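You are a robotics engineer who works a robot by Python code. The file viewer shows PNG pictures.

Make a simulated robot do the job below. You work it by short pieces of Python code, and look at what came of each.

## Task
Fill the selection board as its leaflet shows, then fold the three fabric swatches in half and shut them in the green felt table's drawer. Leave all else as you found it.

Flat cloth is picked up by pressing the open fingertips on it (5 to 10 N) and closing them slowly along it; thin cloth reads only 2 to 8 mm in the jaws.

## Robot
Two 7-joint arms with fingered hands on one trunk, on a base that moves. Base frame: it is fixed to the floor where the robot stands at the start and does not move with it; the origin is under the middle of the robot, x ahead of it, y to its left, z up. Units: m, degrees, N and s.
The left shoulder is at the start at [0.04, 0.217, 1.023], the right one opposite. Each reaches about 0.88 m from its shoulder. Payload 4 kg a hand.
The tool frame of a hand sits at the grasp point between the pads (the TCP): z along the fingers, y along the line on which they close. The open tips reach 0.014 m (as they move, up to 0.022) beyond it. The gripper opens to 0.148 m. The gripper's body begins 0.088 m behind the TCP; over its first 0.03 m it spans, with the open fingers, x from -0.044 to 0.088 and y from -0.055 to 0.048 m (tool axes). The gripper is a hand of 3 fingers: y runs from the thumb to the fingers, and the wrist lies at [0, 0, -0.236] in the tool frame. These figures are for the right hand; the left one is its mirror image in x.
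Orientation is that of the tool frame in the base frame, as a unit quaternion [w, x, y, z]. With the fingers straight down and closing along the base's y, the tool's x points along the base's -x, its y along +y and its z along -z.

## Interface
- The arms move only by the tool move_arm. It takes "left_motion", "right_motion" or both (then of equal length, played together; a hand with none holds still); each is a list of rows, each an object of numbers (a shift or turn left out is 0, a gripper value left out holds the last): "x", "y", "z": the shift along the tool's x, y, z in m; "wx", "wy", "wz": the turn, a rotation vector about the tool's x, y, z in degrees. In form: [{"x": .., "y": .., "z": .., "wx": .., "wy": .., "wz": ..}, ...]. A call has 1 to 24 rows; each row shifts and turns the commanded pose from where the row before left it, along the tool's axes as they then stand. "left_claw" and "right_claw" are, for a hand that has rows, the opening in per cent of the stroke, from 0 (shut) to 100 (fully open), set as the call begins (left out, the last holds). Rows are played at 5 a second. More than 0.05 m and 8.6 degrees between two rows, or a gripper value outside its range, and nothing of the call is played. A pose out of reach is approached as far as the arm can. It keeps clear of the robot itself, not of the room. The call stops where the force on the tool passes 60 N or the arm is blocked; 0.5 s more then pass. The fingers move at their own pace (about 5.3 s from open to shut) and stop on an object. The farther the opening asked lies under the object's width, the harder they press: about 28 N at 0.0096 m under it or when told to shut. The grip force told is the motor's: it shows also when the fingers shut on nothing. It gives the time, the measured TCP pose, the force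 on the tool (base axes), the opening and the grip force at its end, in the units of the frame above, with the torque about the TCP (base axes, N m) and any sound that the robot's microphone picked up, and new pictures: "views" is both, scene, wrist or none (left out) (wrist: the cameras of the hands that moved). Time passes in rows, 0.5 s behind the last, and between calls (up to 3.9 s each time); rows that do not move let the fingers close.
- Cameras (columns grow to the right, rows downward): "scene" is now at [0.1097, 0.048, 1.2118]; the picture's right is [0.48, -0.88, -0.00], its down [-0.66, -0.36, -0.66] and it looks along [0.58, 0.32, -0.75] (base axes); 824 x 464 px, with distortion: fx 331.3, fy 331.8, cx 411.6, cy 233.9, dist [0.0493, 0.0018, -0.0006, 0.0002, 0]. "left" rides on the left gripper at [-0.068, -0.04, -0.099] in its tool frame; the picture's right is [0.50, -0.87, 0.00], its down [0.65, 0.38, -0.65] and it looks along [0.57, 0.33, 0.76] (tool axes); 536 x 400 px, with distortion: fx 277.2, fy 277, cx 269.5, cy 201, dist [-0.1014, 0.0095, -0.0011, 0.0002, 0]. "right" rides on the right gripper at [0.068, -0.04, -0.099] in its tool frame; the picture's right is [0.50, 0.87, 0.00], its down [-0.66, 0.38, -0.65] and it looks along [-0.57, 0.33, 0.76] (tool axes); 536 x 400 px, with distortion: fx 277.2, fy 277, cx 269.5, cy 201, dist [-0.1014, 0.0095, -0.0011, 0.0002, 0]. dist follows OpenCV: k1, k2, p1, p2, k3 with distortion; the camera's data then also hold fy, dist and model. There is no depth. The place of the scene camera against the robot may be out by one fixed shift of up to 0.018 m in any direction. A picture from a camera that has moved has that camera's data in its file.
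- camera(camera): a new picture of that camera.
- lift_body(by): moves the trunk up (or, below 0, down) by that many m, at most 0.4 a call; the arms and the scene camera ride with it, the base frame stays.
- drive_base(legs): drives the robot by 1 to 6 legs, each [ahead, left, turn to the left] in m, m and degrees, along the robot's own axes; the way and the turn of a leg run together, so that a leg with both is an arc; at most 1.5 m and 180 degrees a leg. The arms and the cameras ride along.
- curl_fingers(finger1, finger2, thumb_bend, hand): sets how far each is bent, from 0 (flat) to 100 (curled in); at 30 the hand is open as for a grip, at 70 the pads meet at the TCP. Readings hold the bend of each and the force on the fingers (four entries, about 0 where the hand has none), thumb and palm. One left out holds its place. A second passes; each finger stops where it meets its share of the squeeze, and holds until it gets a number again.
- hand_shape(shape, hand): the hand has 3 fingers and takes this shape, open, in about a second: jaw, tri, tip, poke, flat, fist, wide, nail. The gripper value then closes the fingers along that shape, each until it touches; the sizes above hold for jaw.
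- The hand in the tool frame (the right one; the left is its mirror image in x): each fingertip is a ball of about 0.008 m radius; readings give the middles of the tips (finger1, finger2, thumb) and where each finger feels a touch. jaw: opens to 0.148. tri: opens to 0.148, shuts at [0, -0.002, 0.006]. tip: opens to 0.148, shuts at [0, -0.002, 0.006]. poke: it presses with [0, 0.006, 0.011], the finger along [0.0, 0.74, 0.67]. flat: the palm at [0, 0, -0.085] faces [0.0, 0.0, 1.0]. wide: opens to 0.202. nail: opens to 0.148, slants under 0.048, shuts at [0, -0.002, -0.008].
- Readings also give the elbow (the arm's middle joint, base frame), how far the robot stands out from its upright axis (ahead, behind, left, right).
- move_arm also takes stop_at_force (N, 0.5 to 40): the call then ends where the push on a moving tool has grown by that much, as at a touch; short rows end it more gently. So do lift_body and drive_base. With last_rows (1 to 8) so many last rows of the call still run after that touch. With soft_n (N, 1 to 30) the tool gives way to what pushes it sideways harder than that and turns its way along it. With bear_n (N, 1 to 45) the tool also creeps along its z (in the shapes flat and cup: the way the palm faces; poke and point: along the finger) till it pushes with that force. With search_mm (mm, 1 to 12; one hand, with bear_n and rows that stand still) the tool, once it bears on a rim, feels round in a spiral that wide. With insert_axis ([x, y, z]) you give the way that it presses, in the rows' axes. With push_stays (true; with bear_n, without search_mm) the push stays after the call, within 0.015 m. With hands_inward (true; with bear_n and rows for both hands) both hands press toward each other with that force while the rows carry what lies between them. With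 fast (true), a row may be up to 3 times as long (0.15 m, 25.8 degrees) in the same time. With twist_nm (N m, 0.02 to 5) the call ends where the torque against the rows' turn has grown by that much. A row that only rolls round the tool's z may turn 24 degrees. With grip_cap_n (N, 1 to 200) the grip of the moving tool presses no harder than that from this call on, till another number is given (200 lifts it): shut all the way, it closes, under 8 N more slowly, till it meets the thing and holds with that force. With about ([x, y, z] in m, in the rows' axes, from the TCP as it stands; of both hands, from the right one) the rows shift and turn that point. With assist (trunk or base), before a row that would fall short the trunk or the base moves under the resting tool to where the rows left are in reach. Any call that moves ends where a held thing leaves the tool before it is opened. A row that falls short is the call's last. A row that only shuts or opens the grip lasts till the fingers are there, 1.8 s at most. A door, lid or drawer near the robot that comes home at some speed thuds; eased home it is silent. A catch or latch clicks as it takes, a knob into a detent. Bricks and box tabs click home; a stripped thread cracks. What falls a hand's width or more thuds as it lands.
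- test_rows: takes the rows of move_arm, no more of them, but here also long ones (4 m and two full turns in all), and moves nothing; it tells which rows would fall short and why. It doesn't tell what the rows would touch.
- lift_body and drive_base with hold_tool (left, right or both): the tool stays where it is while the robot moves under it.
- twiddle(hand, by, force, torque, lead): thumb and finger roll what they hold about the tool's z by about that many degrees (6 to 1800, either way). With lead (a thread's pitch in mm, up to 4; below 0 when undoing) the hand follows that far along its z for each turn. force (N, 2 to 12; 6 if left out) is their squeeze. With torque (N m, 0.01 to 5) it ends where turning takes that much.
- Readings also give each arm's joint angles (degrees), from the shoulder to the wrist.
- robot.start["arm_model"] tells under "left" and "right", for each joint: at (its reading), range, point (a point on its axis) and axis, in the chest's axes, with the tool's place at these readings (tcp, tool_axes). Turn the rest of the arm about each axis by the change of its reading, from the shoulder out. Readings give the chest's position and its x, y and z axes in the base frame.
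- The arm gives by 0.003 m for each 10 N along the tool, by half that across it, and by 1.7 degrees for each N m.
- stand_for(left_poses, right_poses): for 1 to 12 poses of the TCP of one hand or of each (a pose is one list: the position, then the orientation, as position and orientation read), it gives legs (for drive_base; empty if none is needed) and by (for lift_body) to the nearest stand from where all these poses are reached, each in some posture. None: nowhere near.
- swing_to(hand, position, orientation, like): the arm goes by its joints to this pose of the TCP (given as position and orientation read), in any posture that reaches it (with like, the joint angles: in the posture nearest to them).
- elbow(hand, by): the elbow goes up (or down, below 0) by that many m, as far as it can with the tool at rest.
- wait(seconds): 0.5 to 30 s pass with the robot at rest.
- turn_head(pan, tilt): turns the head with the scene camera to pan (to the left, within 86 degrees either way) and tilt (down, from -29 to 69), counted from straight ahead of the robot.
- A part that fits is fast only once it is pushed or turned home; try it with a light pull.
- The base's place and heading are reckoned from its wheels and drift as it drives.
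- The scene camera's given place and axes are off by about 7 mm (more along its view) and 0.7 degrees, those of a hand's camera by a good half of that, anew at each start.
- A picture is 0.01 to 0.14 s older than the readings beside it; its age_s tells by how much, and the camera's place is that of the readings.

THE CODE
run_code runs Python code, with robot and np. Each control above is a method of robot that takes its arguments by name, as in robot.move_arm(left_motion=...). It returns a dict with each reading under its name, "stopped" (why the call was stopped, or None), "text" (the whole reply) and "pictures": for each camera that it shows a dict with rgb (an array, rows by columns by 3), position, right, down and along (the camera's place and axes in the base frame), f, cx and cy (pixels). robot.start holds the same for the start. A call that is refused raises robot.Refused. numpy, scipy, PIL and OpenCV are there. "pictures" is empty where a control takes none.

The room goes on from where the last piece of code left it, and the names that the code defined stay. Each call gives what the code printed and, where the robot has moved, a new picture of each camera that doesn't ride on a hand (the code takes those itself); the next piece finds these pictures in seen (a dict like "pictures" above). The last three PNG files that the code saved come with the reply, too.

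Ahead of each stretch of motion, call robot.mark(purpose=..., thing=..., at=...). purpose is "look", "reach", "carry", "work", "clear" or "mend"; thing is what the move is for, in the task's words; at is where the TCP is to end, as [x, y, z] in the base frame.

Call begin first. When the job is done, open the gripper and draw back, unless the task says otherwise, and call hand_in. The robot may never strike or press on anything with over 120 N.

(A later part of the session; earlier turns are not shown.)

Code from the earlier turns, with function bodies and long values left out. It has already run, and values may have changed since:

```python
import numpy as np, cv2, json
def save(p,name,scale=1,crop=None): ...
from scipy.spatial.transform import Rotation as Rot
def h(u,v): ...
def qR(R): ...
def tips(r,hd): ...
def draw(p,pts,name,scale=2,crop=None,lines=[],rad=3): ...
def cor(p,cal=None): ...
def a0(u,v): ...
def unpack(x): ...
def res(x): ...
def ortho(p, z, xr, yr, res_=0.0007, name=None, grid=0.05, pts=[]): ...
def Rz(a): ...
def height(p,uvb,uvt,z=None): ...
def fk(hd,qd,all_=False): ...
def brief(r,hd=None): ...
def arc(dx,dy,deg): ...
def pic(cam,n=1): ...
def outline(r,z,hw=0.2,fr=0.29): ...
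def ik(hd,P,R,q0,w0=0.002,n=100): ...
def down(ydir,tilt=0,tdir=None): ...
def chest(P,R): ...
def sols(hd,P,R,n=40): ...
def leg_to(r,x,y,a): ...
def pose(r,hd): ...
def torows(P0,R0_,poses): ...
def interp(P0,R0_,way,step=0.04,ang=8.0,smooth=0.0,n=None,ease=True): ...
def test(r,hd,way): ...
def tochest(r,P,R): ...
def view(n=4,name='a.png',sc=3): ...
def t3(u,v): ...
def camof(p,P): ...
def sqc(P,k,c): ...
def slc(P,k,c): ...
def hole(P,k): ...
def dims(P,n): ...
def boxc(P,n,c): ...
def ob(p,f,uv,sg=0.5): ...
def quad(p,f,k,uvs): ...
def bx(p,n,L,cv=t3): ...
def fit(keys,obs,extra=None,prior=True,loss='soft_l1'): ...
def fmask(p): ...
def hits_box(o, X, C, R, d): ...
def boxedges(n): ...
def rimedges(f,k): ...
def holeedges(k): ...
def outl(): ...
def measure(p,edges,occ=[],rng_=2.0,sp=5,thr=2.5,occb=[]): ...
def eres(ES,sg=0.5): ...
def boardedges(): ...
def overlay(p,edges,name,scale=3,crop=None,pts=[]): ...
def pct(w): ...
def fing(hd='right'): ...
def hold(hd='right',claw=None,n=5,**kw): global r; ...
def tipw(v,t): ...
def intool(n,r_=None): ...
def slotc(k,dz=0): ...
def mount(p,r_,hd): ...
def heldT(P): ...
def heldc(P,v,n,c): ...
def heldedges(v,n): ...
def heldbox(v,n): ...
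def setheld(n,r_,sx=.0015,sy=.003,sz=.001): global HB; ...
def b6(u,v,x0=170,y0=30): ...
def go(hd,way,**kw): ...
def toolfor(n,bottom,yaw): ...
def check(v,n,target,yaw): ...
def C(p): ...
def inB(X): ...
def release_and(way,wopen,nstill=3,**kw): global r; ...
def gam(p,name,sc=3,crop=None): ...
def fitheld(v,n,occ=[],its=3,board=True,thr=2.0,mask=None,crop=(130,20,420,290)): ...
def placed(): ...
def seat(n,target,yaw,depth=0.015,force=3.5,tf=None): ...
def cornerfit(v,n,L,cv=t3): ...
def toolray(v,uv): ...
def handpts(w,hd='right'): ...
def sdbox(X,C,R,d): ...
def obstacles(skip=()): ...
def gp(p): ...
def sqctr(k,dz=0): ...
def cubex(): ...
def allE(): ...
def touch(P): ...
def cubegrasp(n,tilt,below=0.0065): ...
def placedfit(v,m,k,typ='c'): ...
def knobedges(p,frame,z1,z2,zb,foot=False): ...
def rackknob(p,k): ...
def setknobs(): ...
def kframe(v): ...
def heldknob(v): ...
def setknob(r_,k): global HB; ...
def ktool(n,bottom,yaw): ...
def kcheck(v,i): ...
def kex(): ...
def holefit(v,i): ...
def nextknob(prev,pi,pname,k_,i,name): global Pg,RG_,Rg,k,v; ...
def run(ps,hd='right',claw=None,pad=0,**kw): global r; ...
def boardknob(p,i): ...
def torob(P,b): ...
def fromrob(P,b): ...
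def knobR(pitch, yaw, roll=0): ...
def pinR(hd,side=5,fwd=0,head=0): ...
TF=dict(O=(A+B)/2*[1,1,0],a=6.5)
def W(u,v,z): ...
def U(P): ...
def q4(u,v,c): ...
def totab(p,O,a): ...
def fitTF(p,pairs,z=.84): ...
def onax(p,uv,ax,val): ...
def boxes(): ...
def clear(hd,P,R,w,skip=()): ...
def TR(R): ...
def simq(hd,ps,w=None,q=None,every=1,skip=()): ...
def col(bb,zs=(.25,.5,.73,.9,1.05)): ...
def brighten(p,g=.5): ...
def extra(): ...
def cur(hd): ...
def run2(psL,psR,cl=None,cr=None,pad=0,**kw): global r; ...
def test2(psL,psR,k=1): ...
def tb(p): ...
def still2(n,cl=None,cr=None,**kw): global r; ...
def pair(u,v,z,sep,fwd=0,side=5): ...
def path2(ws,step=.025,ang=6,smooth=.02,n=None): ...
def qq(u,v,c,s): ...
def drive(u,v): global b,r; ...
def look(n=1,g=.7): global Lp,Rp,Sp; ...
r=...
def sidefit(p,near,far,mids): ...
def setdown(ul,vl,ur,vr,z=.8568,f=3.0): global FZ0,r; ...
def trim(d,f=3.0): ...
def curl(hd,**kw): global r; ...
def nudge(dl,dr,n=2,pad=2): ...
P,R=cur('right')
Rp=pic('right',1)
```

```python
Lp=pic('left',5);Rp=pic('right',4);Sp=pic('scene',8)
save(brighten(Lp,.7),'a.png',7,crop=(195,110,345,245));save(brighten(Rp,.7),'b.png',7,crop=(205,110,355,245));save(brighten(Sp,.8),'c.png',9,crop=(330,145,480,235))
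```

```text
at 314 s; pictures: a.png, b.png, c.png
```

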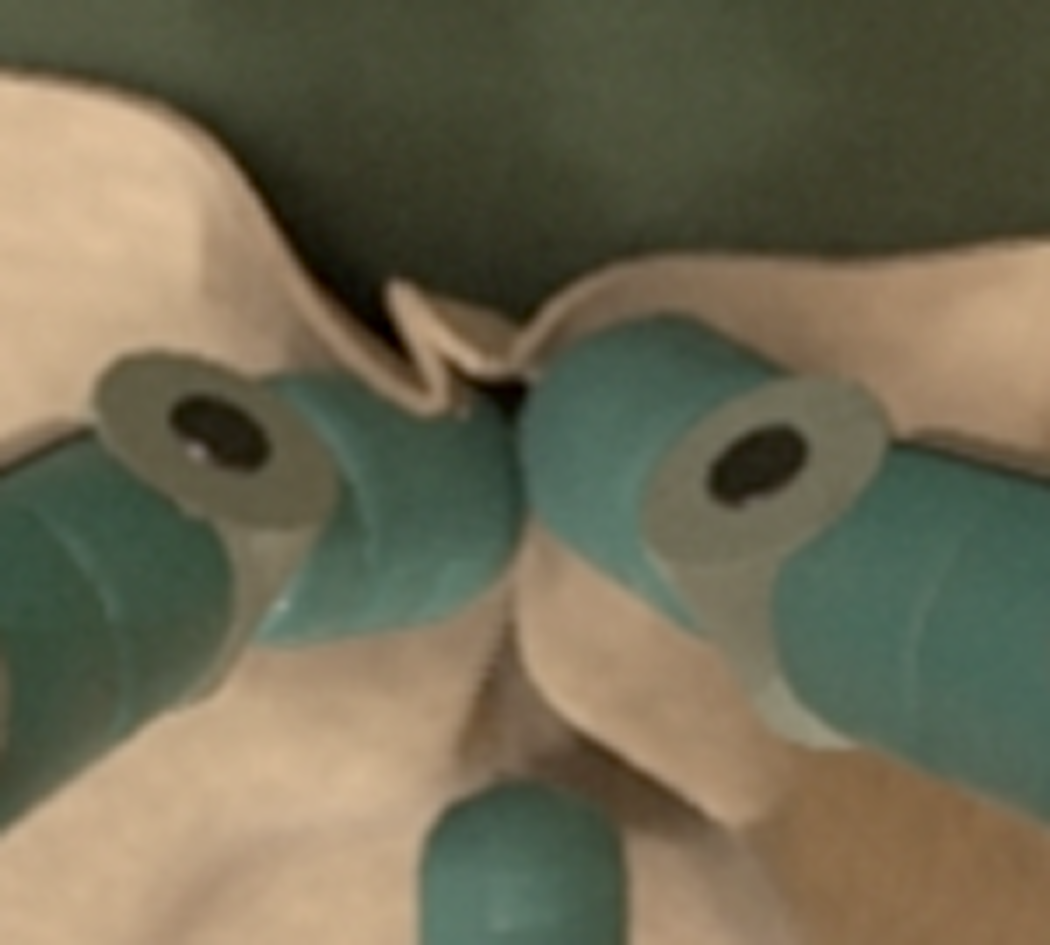

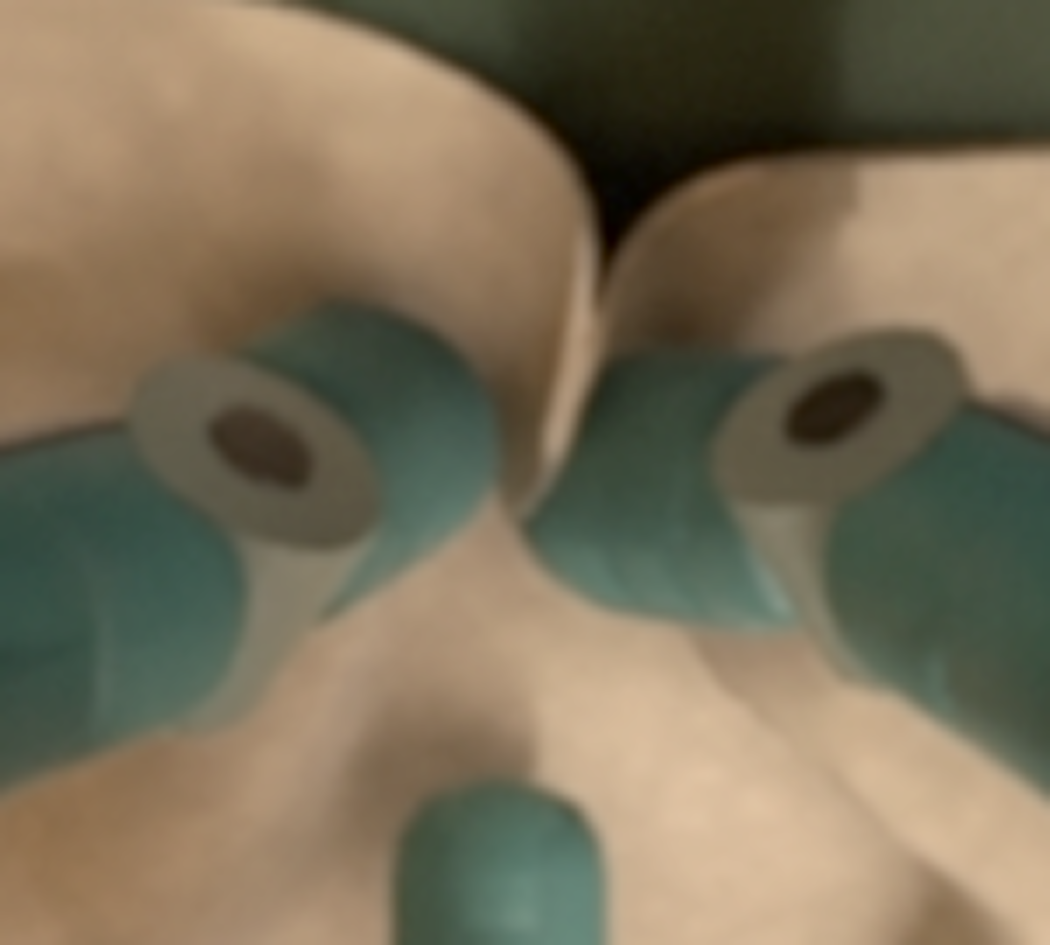

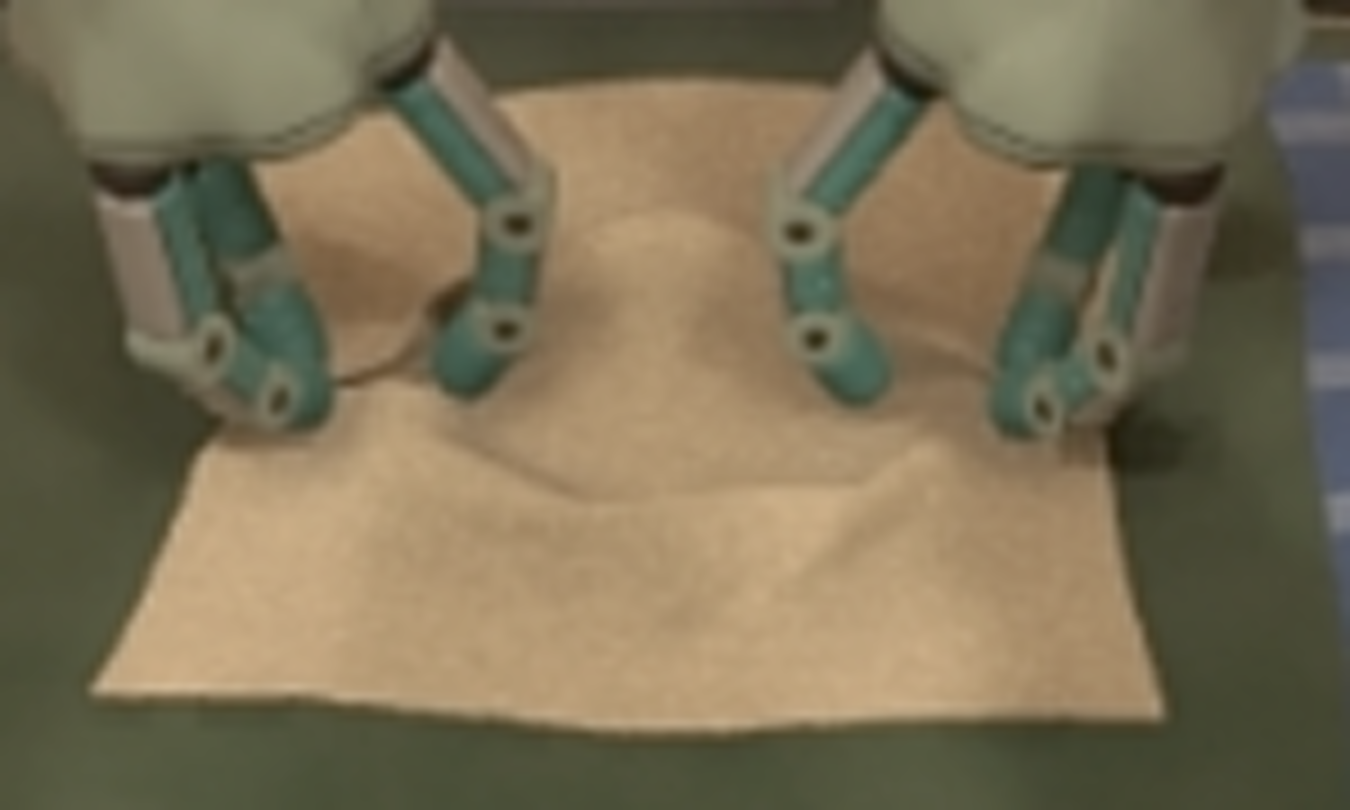

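```python
robot.mark(purpose='work',thing='fold the cream swatch by lifting its middle line',at=[float(x) for x in cur('right')[0]+[0,0,.025]])
ps={k:[(cur(k)[0]+Rz(TF['a'])@[-z*.15,0,z],cur(k)[1]) for z in (.004,.01,.018,.025)] for k in ('left','right')}
run2(ps['left'],ps['right']);fing('left');fing('right');look(1,.8)
```

```text
t=314.9 stopped=stopped in row 4 (left hand): the held thing left the tool; the commanded pose is now the measured one
left: p=[0.6407 0.3534 0.8807] q=[0.037, 0.892, -0.45, 0.024] F=[-3.1, -5.7, -2.1] T=[0.94, -0.64, -0.1] w=0.0 g=0.0 J=[78.5, 6.5, -69.0, 40.6, 107.6, -110.5, -81.9] el=[0.369, 0.469, 1.114]
right: p=[0.6589 0.1771 0.881 ] q=[0.02, -0.548, 0.835, 0.039] F=[-5.7, -3.1, -3.9] T=[0.66, -0.97, -0.16] w=0.0015 g=0.0 J=[73.0, 2.5, -46.6, 39.5, 92.1, -121.7, -82.4] el=[0.407, 0.03, 1.089]
base=[-0.0076, 0.2001, 5.3] chest=[-0.0005, 0.202, 1.1752]
   ['stopped in row 4 (left hand): the held thing left the tool; the commanded pose is now the measured one']
left at [0.1508 0.0873 0.8807] err mm [ 1.6  0.8 -1.1]
right at [ 0.1494 -0.0899  0.881 ] err mm [ 0.1  1.2 -1. ]
  tips [[-0.0056, 0.004, 0.0044], [0.0327, 0.0194, 0.0052], [0.0004, -0.0061, 0.005]] bend [70.0, 54.0, 71.0] ff [0.0, 0.0, 0.0, 0.0, 0.0, 0.1] {}
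  tips [[0.0049, 0.0071, 0.0047], [-0.033, 0.0184, 0.0062], [0.0, -0.0092, 0.0056]] bend [70.0, 54.0, 69.0] ff [0.1, 0.1, 0.0, 0.1, 0.0, 0.1] {}
at 315 s; pictures: scene, a.png, b.png
```

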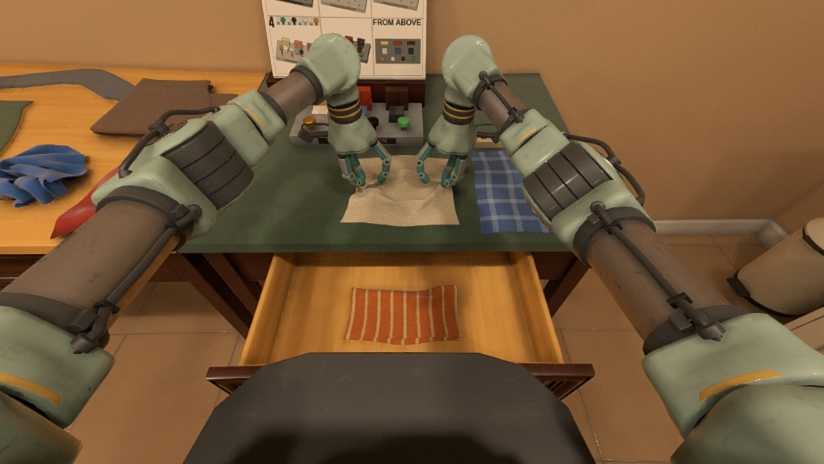

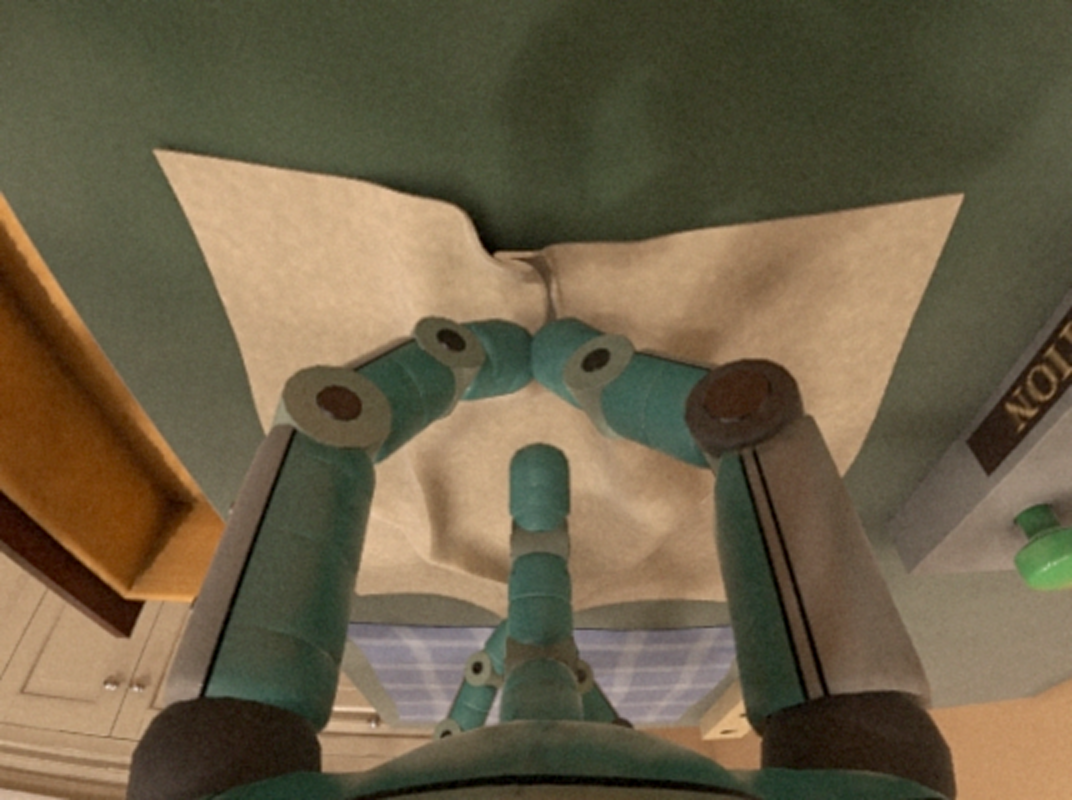

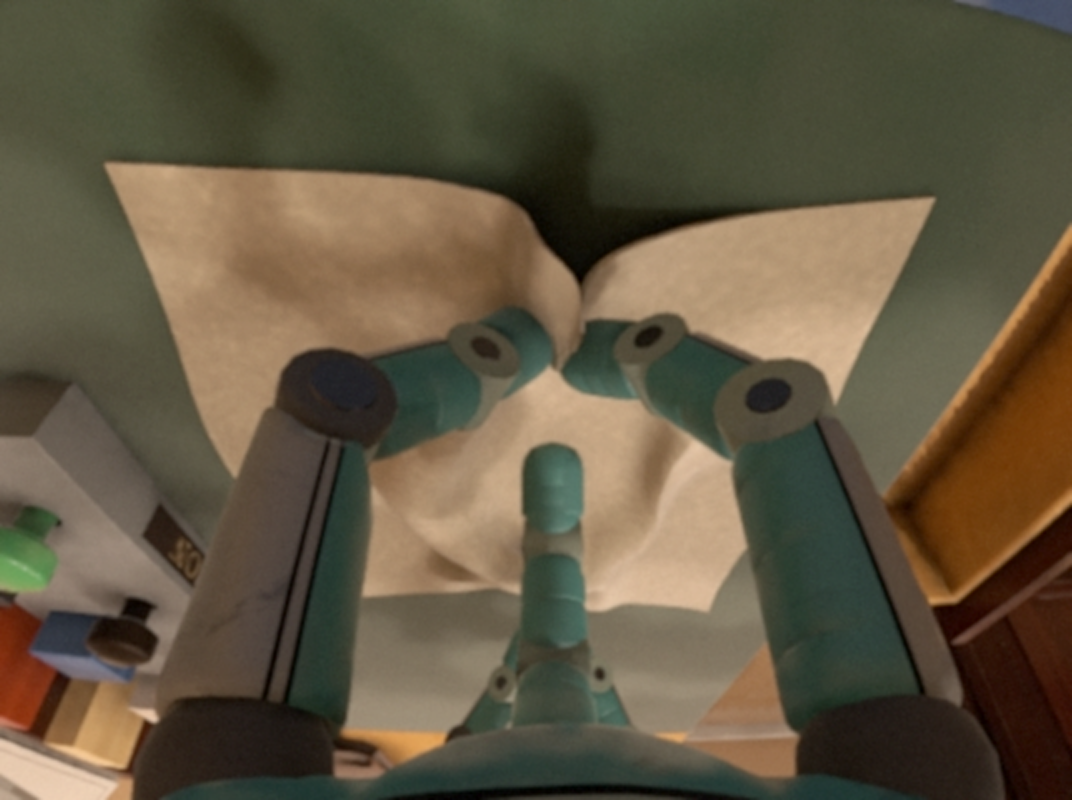

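```python
Lp=pic('left',5);Rp=pic('right',3);Sp=pic('scene',8)
tl,tr_,ts=tb(Lp),tb(Rp),tb(Sp)
for n,uv,z in [('near',(153,149),.841),('far',(964,194),.841),('a',(370,182),.841),('b',(458,207),.843),('c',(492,254),.852),('d',(545,252),.846),('e',(640,240),.843)]: print('L',n,onax(tl,h(*uv),2,z))
for n,uv,z in [('far',(105,163),.841),('near',(935,197),.841)]: print('R',n,onax(tr_,h(*uv),2,z))
print(U(tips(r,'right')))
save(brighten(Lp,.9),'a.png',6,crop=(170,70,370,215));save(brighten(Sp,.9),'c.png',9,crop=(330,145,480,235))
```

```text
L near [0.0538 0.1334 0.841 ]
L far [0.2606 0.1219 0.841 ]
L a [0.1068 0.1224 0.841 ]
L b [0.1284 0.1162 0.843 ]
L c [0.1371 0.108  0.852 ]
L d [0.1503 0.105  0.846 ]
L e [0.1752 0.1069 0.843 ]
R far [ 0.2649 -0.1294  0.841 ]
R near [ 0.0495 -0.1186  0.841 ]
[[ 0.1408 -0.0902  0.8763]
 [ 0.1498 -0.0518  0.8781]
 [ 0.1574 -0.094   0.875 ]]
at 315 s; pictures: a.png, c.png
```

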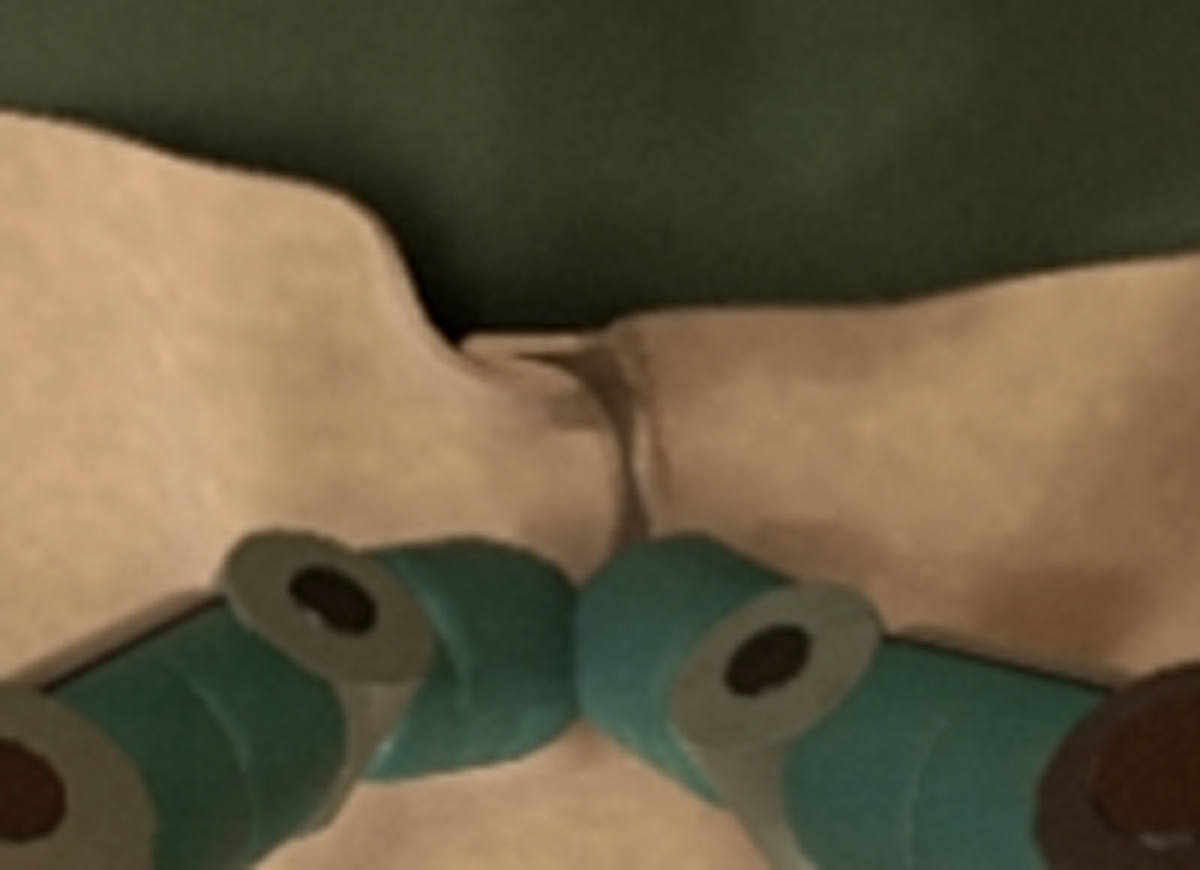

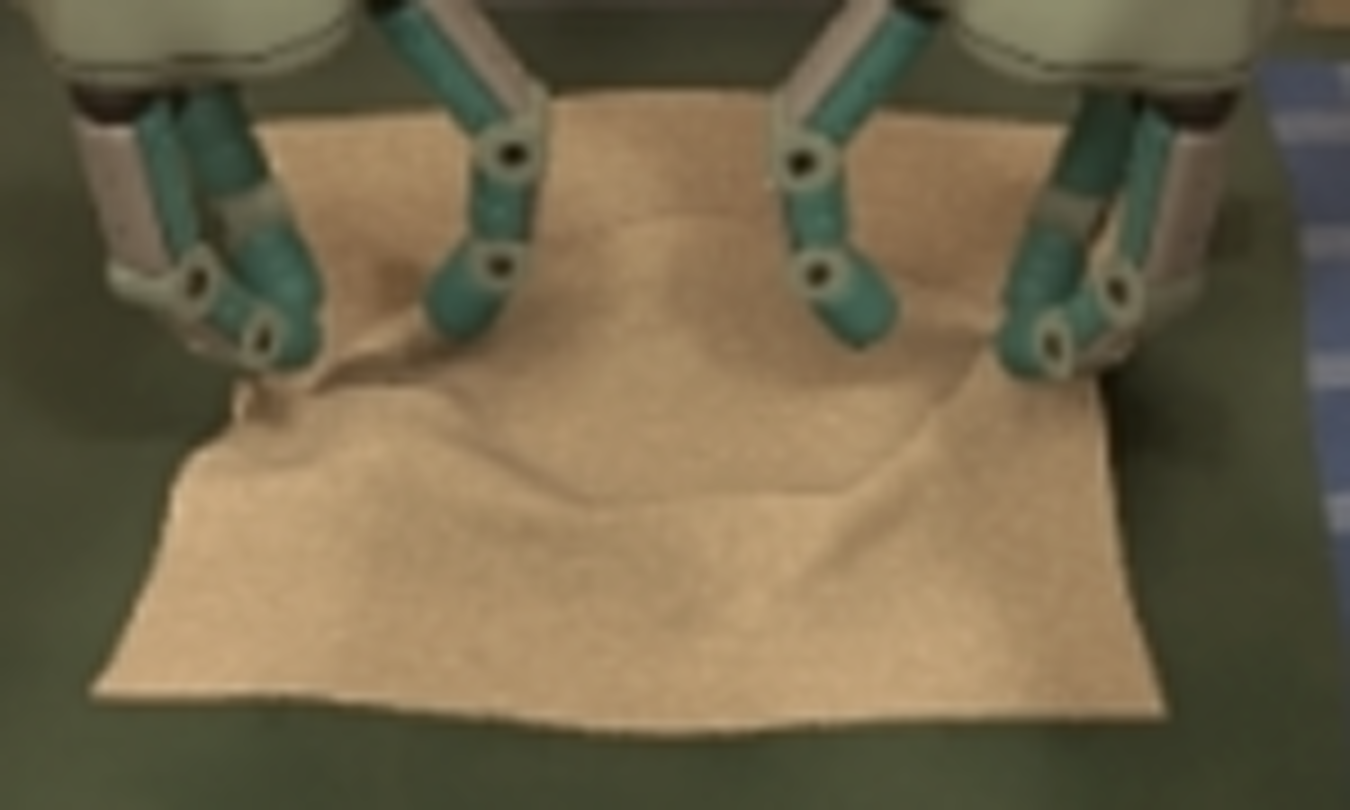

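```python
def pinR(hd,side=5,fwd=0,head=0,yaw=None):
    s=1 if hd=='left' else -1
    R=down(180+(YAW[hd] if yaw is None else yaw)*s)
    R=Rot.from_rotvec([-s*np.radians(side),0,0]).as_matrix()@R
    R=Rot.from_rotvec([0,-np.radians(fwd),0]).as_matrix()@R
    return Rz(head)@R
YAW={'left':0,'right':30}
RL=TR(pinR('left'));RR=TR(pinR('right'))
robot.mark(purpose='mend',thing='smooth out the pleat in the cream swatch',at=[float(x) for x in W(.026,.085,.857)])
curl('left',finger1=69,finger2=69,thumb_bend=69)
a=W(.078,.099,.8562)
psL=interp(*cur('left'),[(a+[0,0,.02],RL),(a+[0,0,.006],RL)],step=.02,ang=7,smooth=.008)+[(a+[0,0,.002],RL),(a,RL)]
psR=interp(*cur('right'),[(W(.146,-.088,.868),RR)],n=len(psL))
test2(psL,psR)
run2(psL,psR,pad=2);fing('left');print('press',r['left_contact_force'][2]-FZ0['left']);look(1,.9)
```

```text
t 316.7 left {'finger1': 69, 'finger2': 69, 'thumb_bend': 69} [0.1508 0.0874 0.8806] F [-3.3, -5.7, -1.7] None
  tips [[-0.0086, 0.0053, 0.0058], [0.0093, 0.0054, 0.0057], [-0.0006, -0.01, 0.0056]] bend [69.0, 69.0, 69.0] ff [0.0, 0.1, 0.0, 0.0, 0.0, 0.1] {}
every row is in reach

t=319.8 stopped=None
left: p=[0.5666 0.3565 0.8567] q=[0.03, 0.744, -0.667, 0.033] F=[-2.9, -4.5, -1.0] T=[0.76, -0.58, -0.04] w=0.0021 g=0.1 J=[70.6, 19.3, -68.9, 73.4, 109.2, -115.0, -91.7] el=[0.338, 0.547, 1.068]
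right: p=[0.6548 0.1778 0.8679] q=[0.019, -0.548, 0.836, 0.039] F=[-5.7, -3.7, -3.0] T=[0.75, -0.96, -0.15] w=0.0015 g=0.1 J=[71.4, 2.9, -46.9, 40.9, 91.3, -120.8, -82.4] el=[0.405, 0.027, 1.079]
base=[-0.0076, 0.2001, 5.3] chest=[-0.0007, 0.2022, 1.1752]
left at [0.0775 0.0986 0.8567] err mm [-0.5 -0.4  0.5]
right at [ 0.1454 -0.0888  0.8679] err mm [-0.6 -0.8 -0.1]
  tips [[-0.0086, 0.0053, 0.0058], [0.0093, 0.0054, 0.0057], [-0.0006, -0.01, 0.0056]] bend [69.0, 69.0, 69.0] ff [0.0, 0.0, 0.0, 0.0, 0.1, 0.0] {}
press 0.3999999999999999
at 320 s; pictures: scene, a.png, b.png
```

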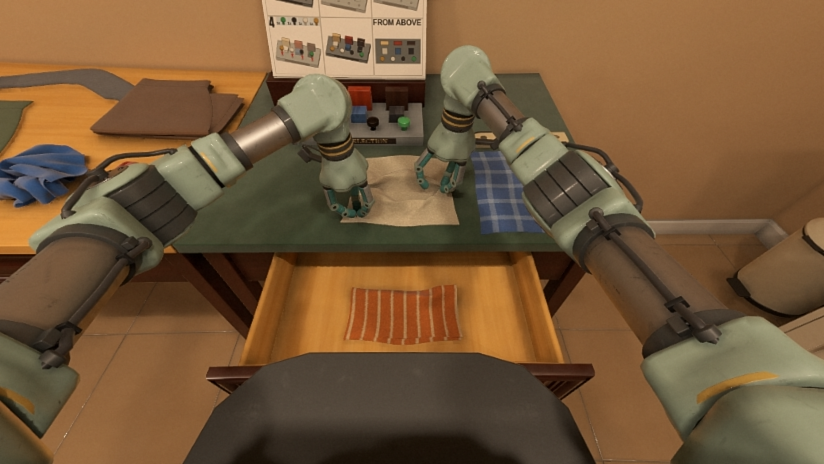

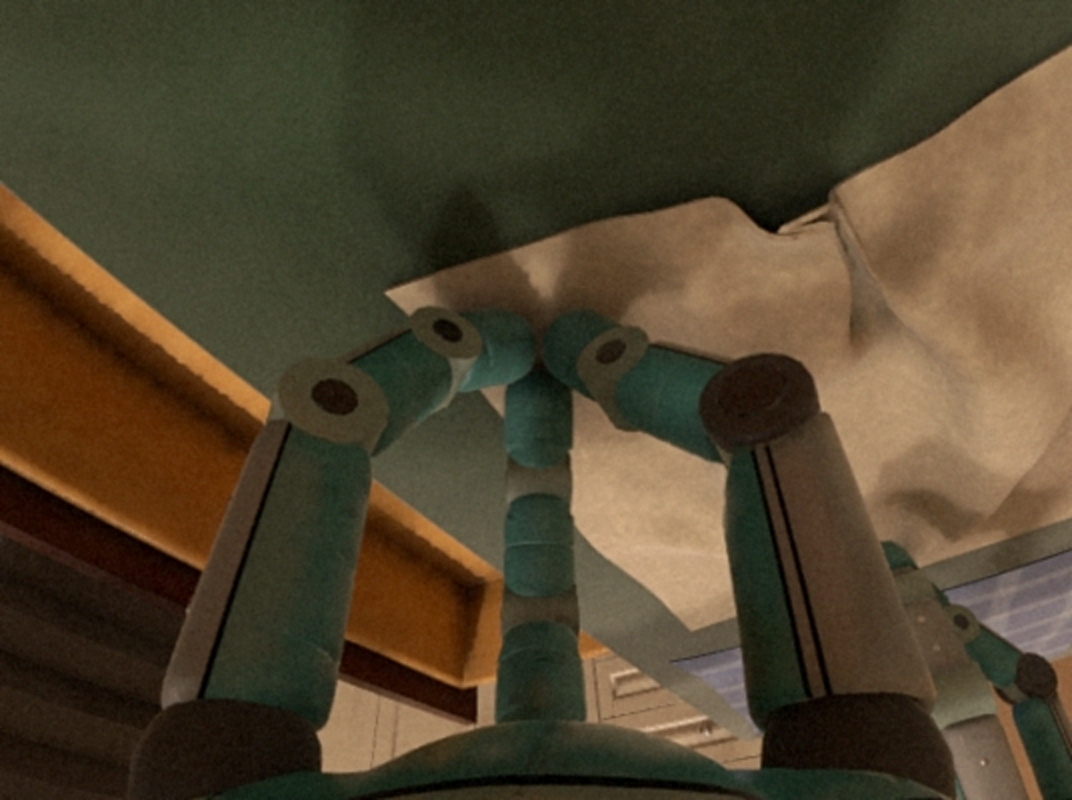

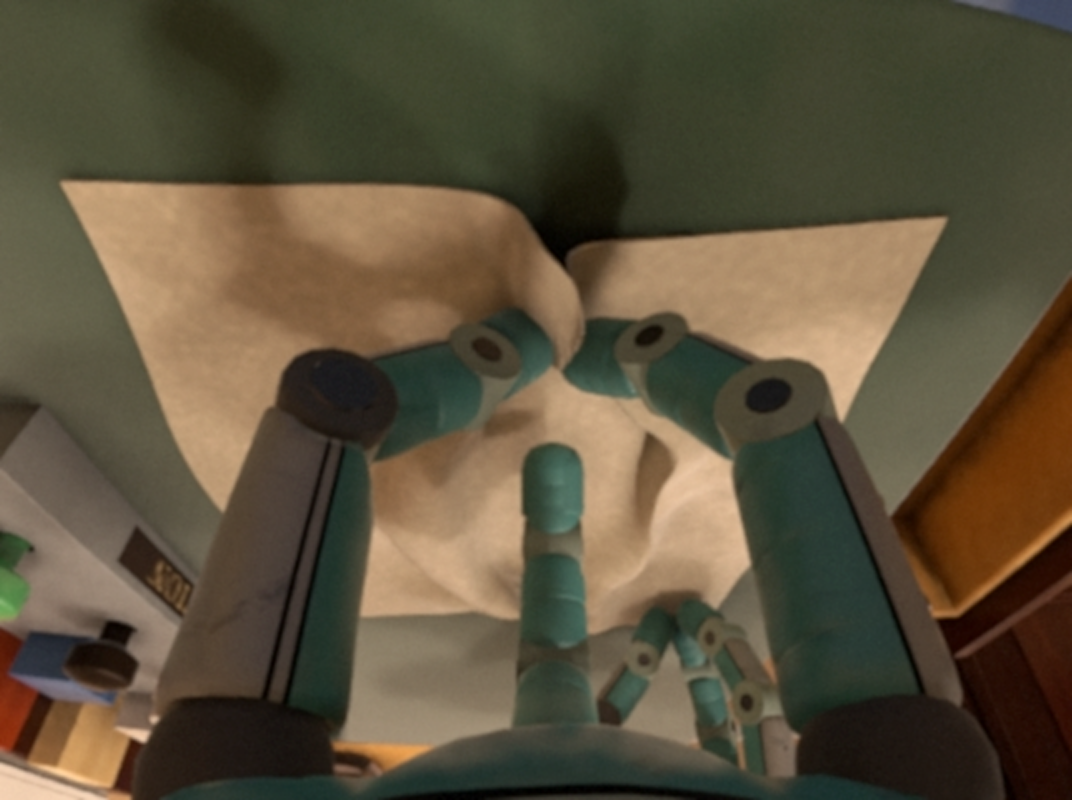

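```python
a0=W(.078,.099,.8551);a1=W(.027,.086,.8551)
run([(a0,RL)]+[(a0+(a1-a0)*t,RL) for t in (.08,.25,.45,.65,.85,1)],'left');fing('left');look(1,.9);save(brighten(Sp,.9),'c.png',7,crop=(320,145,480,255))
```

```text
t=322.8 stopped=None
left: p=[0.5173 0.3384 0.8555] q=[0.029, 0.745, -0.666, 0.034] F=[-1.7, -4.3, 0.3] T=[0.79, -0.49, -0.07] w=0.0009 g=0.1 J=[69.6, 23.1, -72.2, 88.1, 110.9, -114.8, -80.2] el=[0.327, 0.569, 1.064]
base=[-0.0076, 0.2001, 5.3] chest=[-0.0009, 0.2023, 1.1752]
  tips [[-0.008, 0.0036, 0.0062], [0.0093, 0.0054, 0.0057], [-0.0006, -0.01, 0.0056]] bend [70.0, 69.0, 69.0] ff [0.0, 0.0, 0.0, 0.0, 0.0, 0.0] {}
at 323 s; pictures: scene, a.png, b.png, c.png
```

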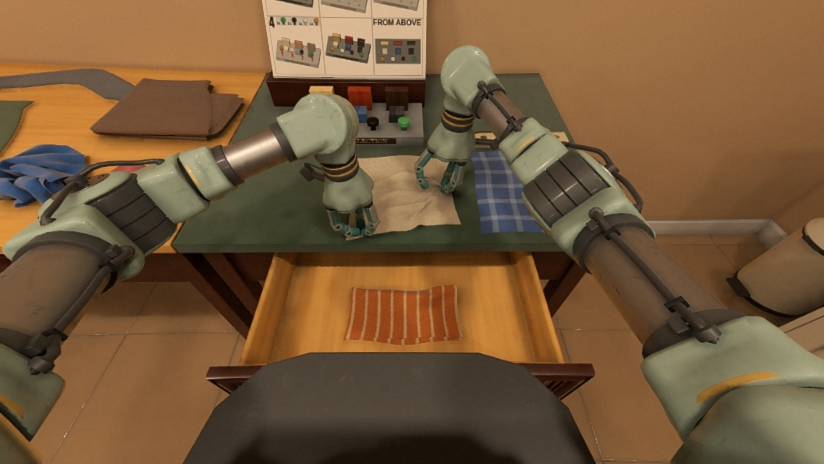

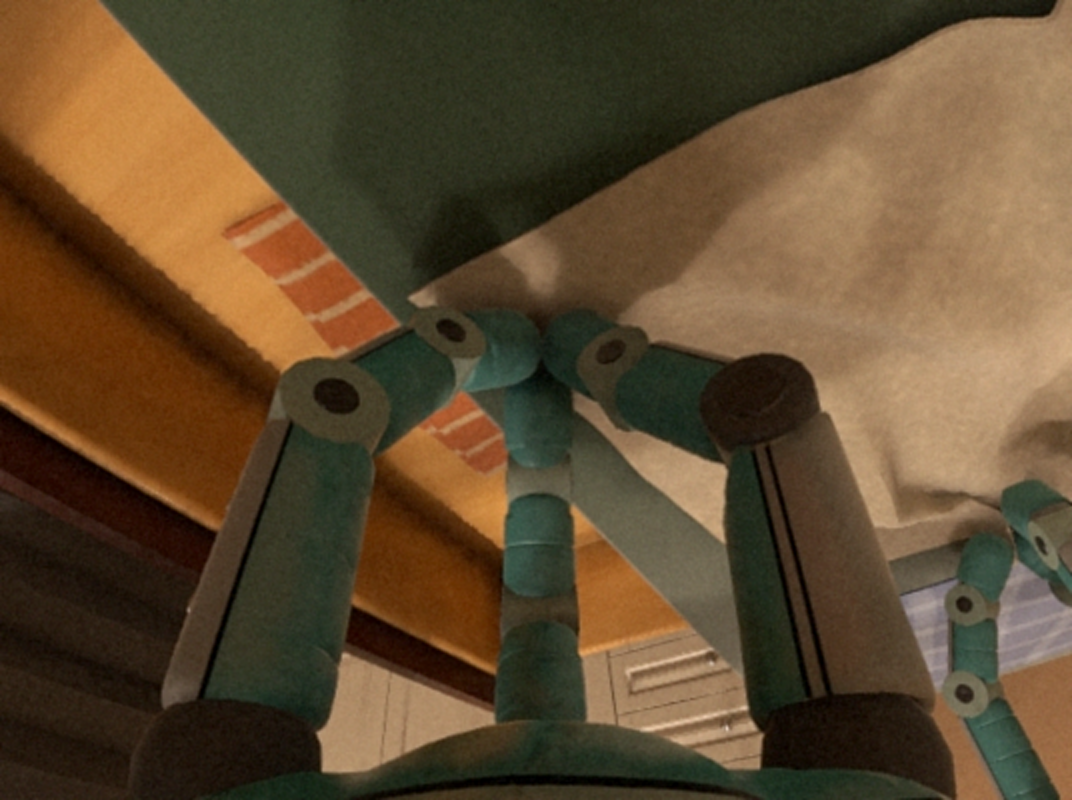

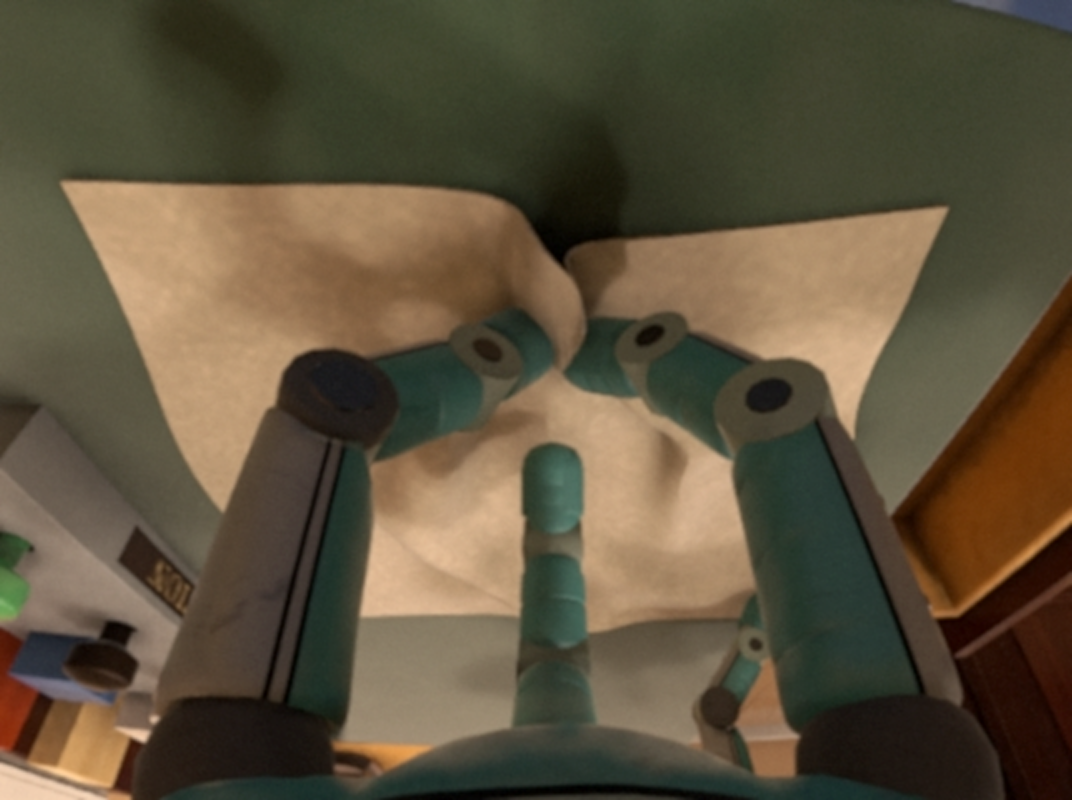

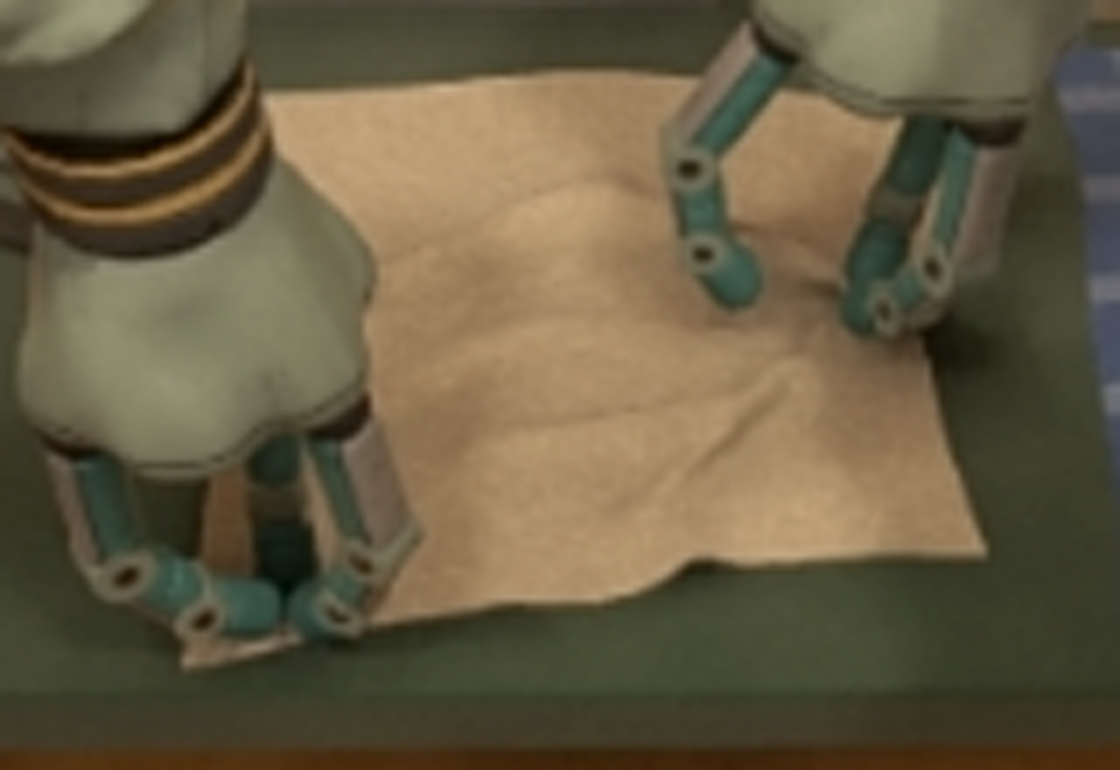

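```python
robot.mark(purpose='mend',thing='pinch the cream swatch on its middle line again',at=[float(x) for x in W(.102,.088,.856)])
go('left',[(W(.03,.086,.876),RL),(W(.102,.088,.884),RL)],step=.025,smooth=.01)
curl('left',finger1=70,finger2=70,thumb_bend=44)
look(3,.9);save(brighten(Sp,.9),'c.png',7,crop=(320,145,480,255))
```

```text
t=323.7 stopped=stopped in row 3 (left hand): the held thing left the tool; the commanded pose is now the measured one
left: p=[0.5367 0.3412 0.8778] q=[0.03, 0.745, -0.666, 0.033] F=[-2.9, -4.3, -1.9] T=[0.7, -0.56, -0.08] w=0.0017 g=0.0 J=[72.7, 21.7, -71.8, 83.4, 113.8, -116.4, -82.3] el=[0.336, 0.561, 1.081]
base=[-0.0076, 0.2001, 5.3] chest=[-0.0006, 0.2021, 1.1752]
  err mm [-55.4  -7.5  -6.2] deg [-0.11  0.03  0.04]
   ["left joints allow a turn about the tool's z of: [110.0, -290.0]", 'stopped in row 3 (left hand): the held thing left the tool; the commanded pose is now the measured one']
t 325.1 left {'finger1': 70, 'finger2': 70, 'thumb_bend': 44} [0.046  0.0866 0.8779] F [-3.0, -4.3, -1.1] None
  tips [[-0.0077, 0.0052, 0.0058], [0.007, 0.0048, 0.007], [-0.0002, -0.0543, 0.0069]] bend [69.0, 69.0, 45.0] ff [0.0, 0.0, 0.1, 0.1, 0.0, 0.0] {}
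at 325 s; pictures: scene, a.png, b.png, c.png
```

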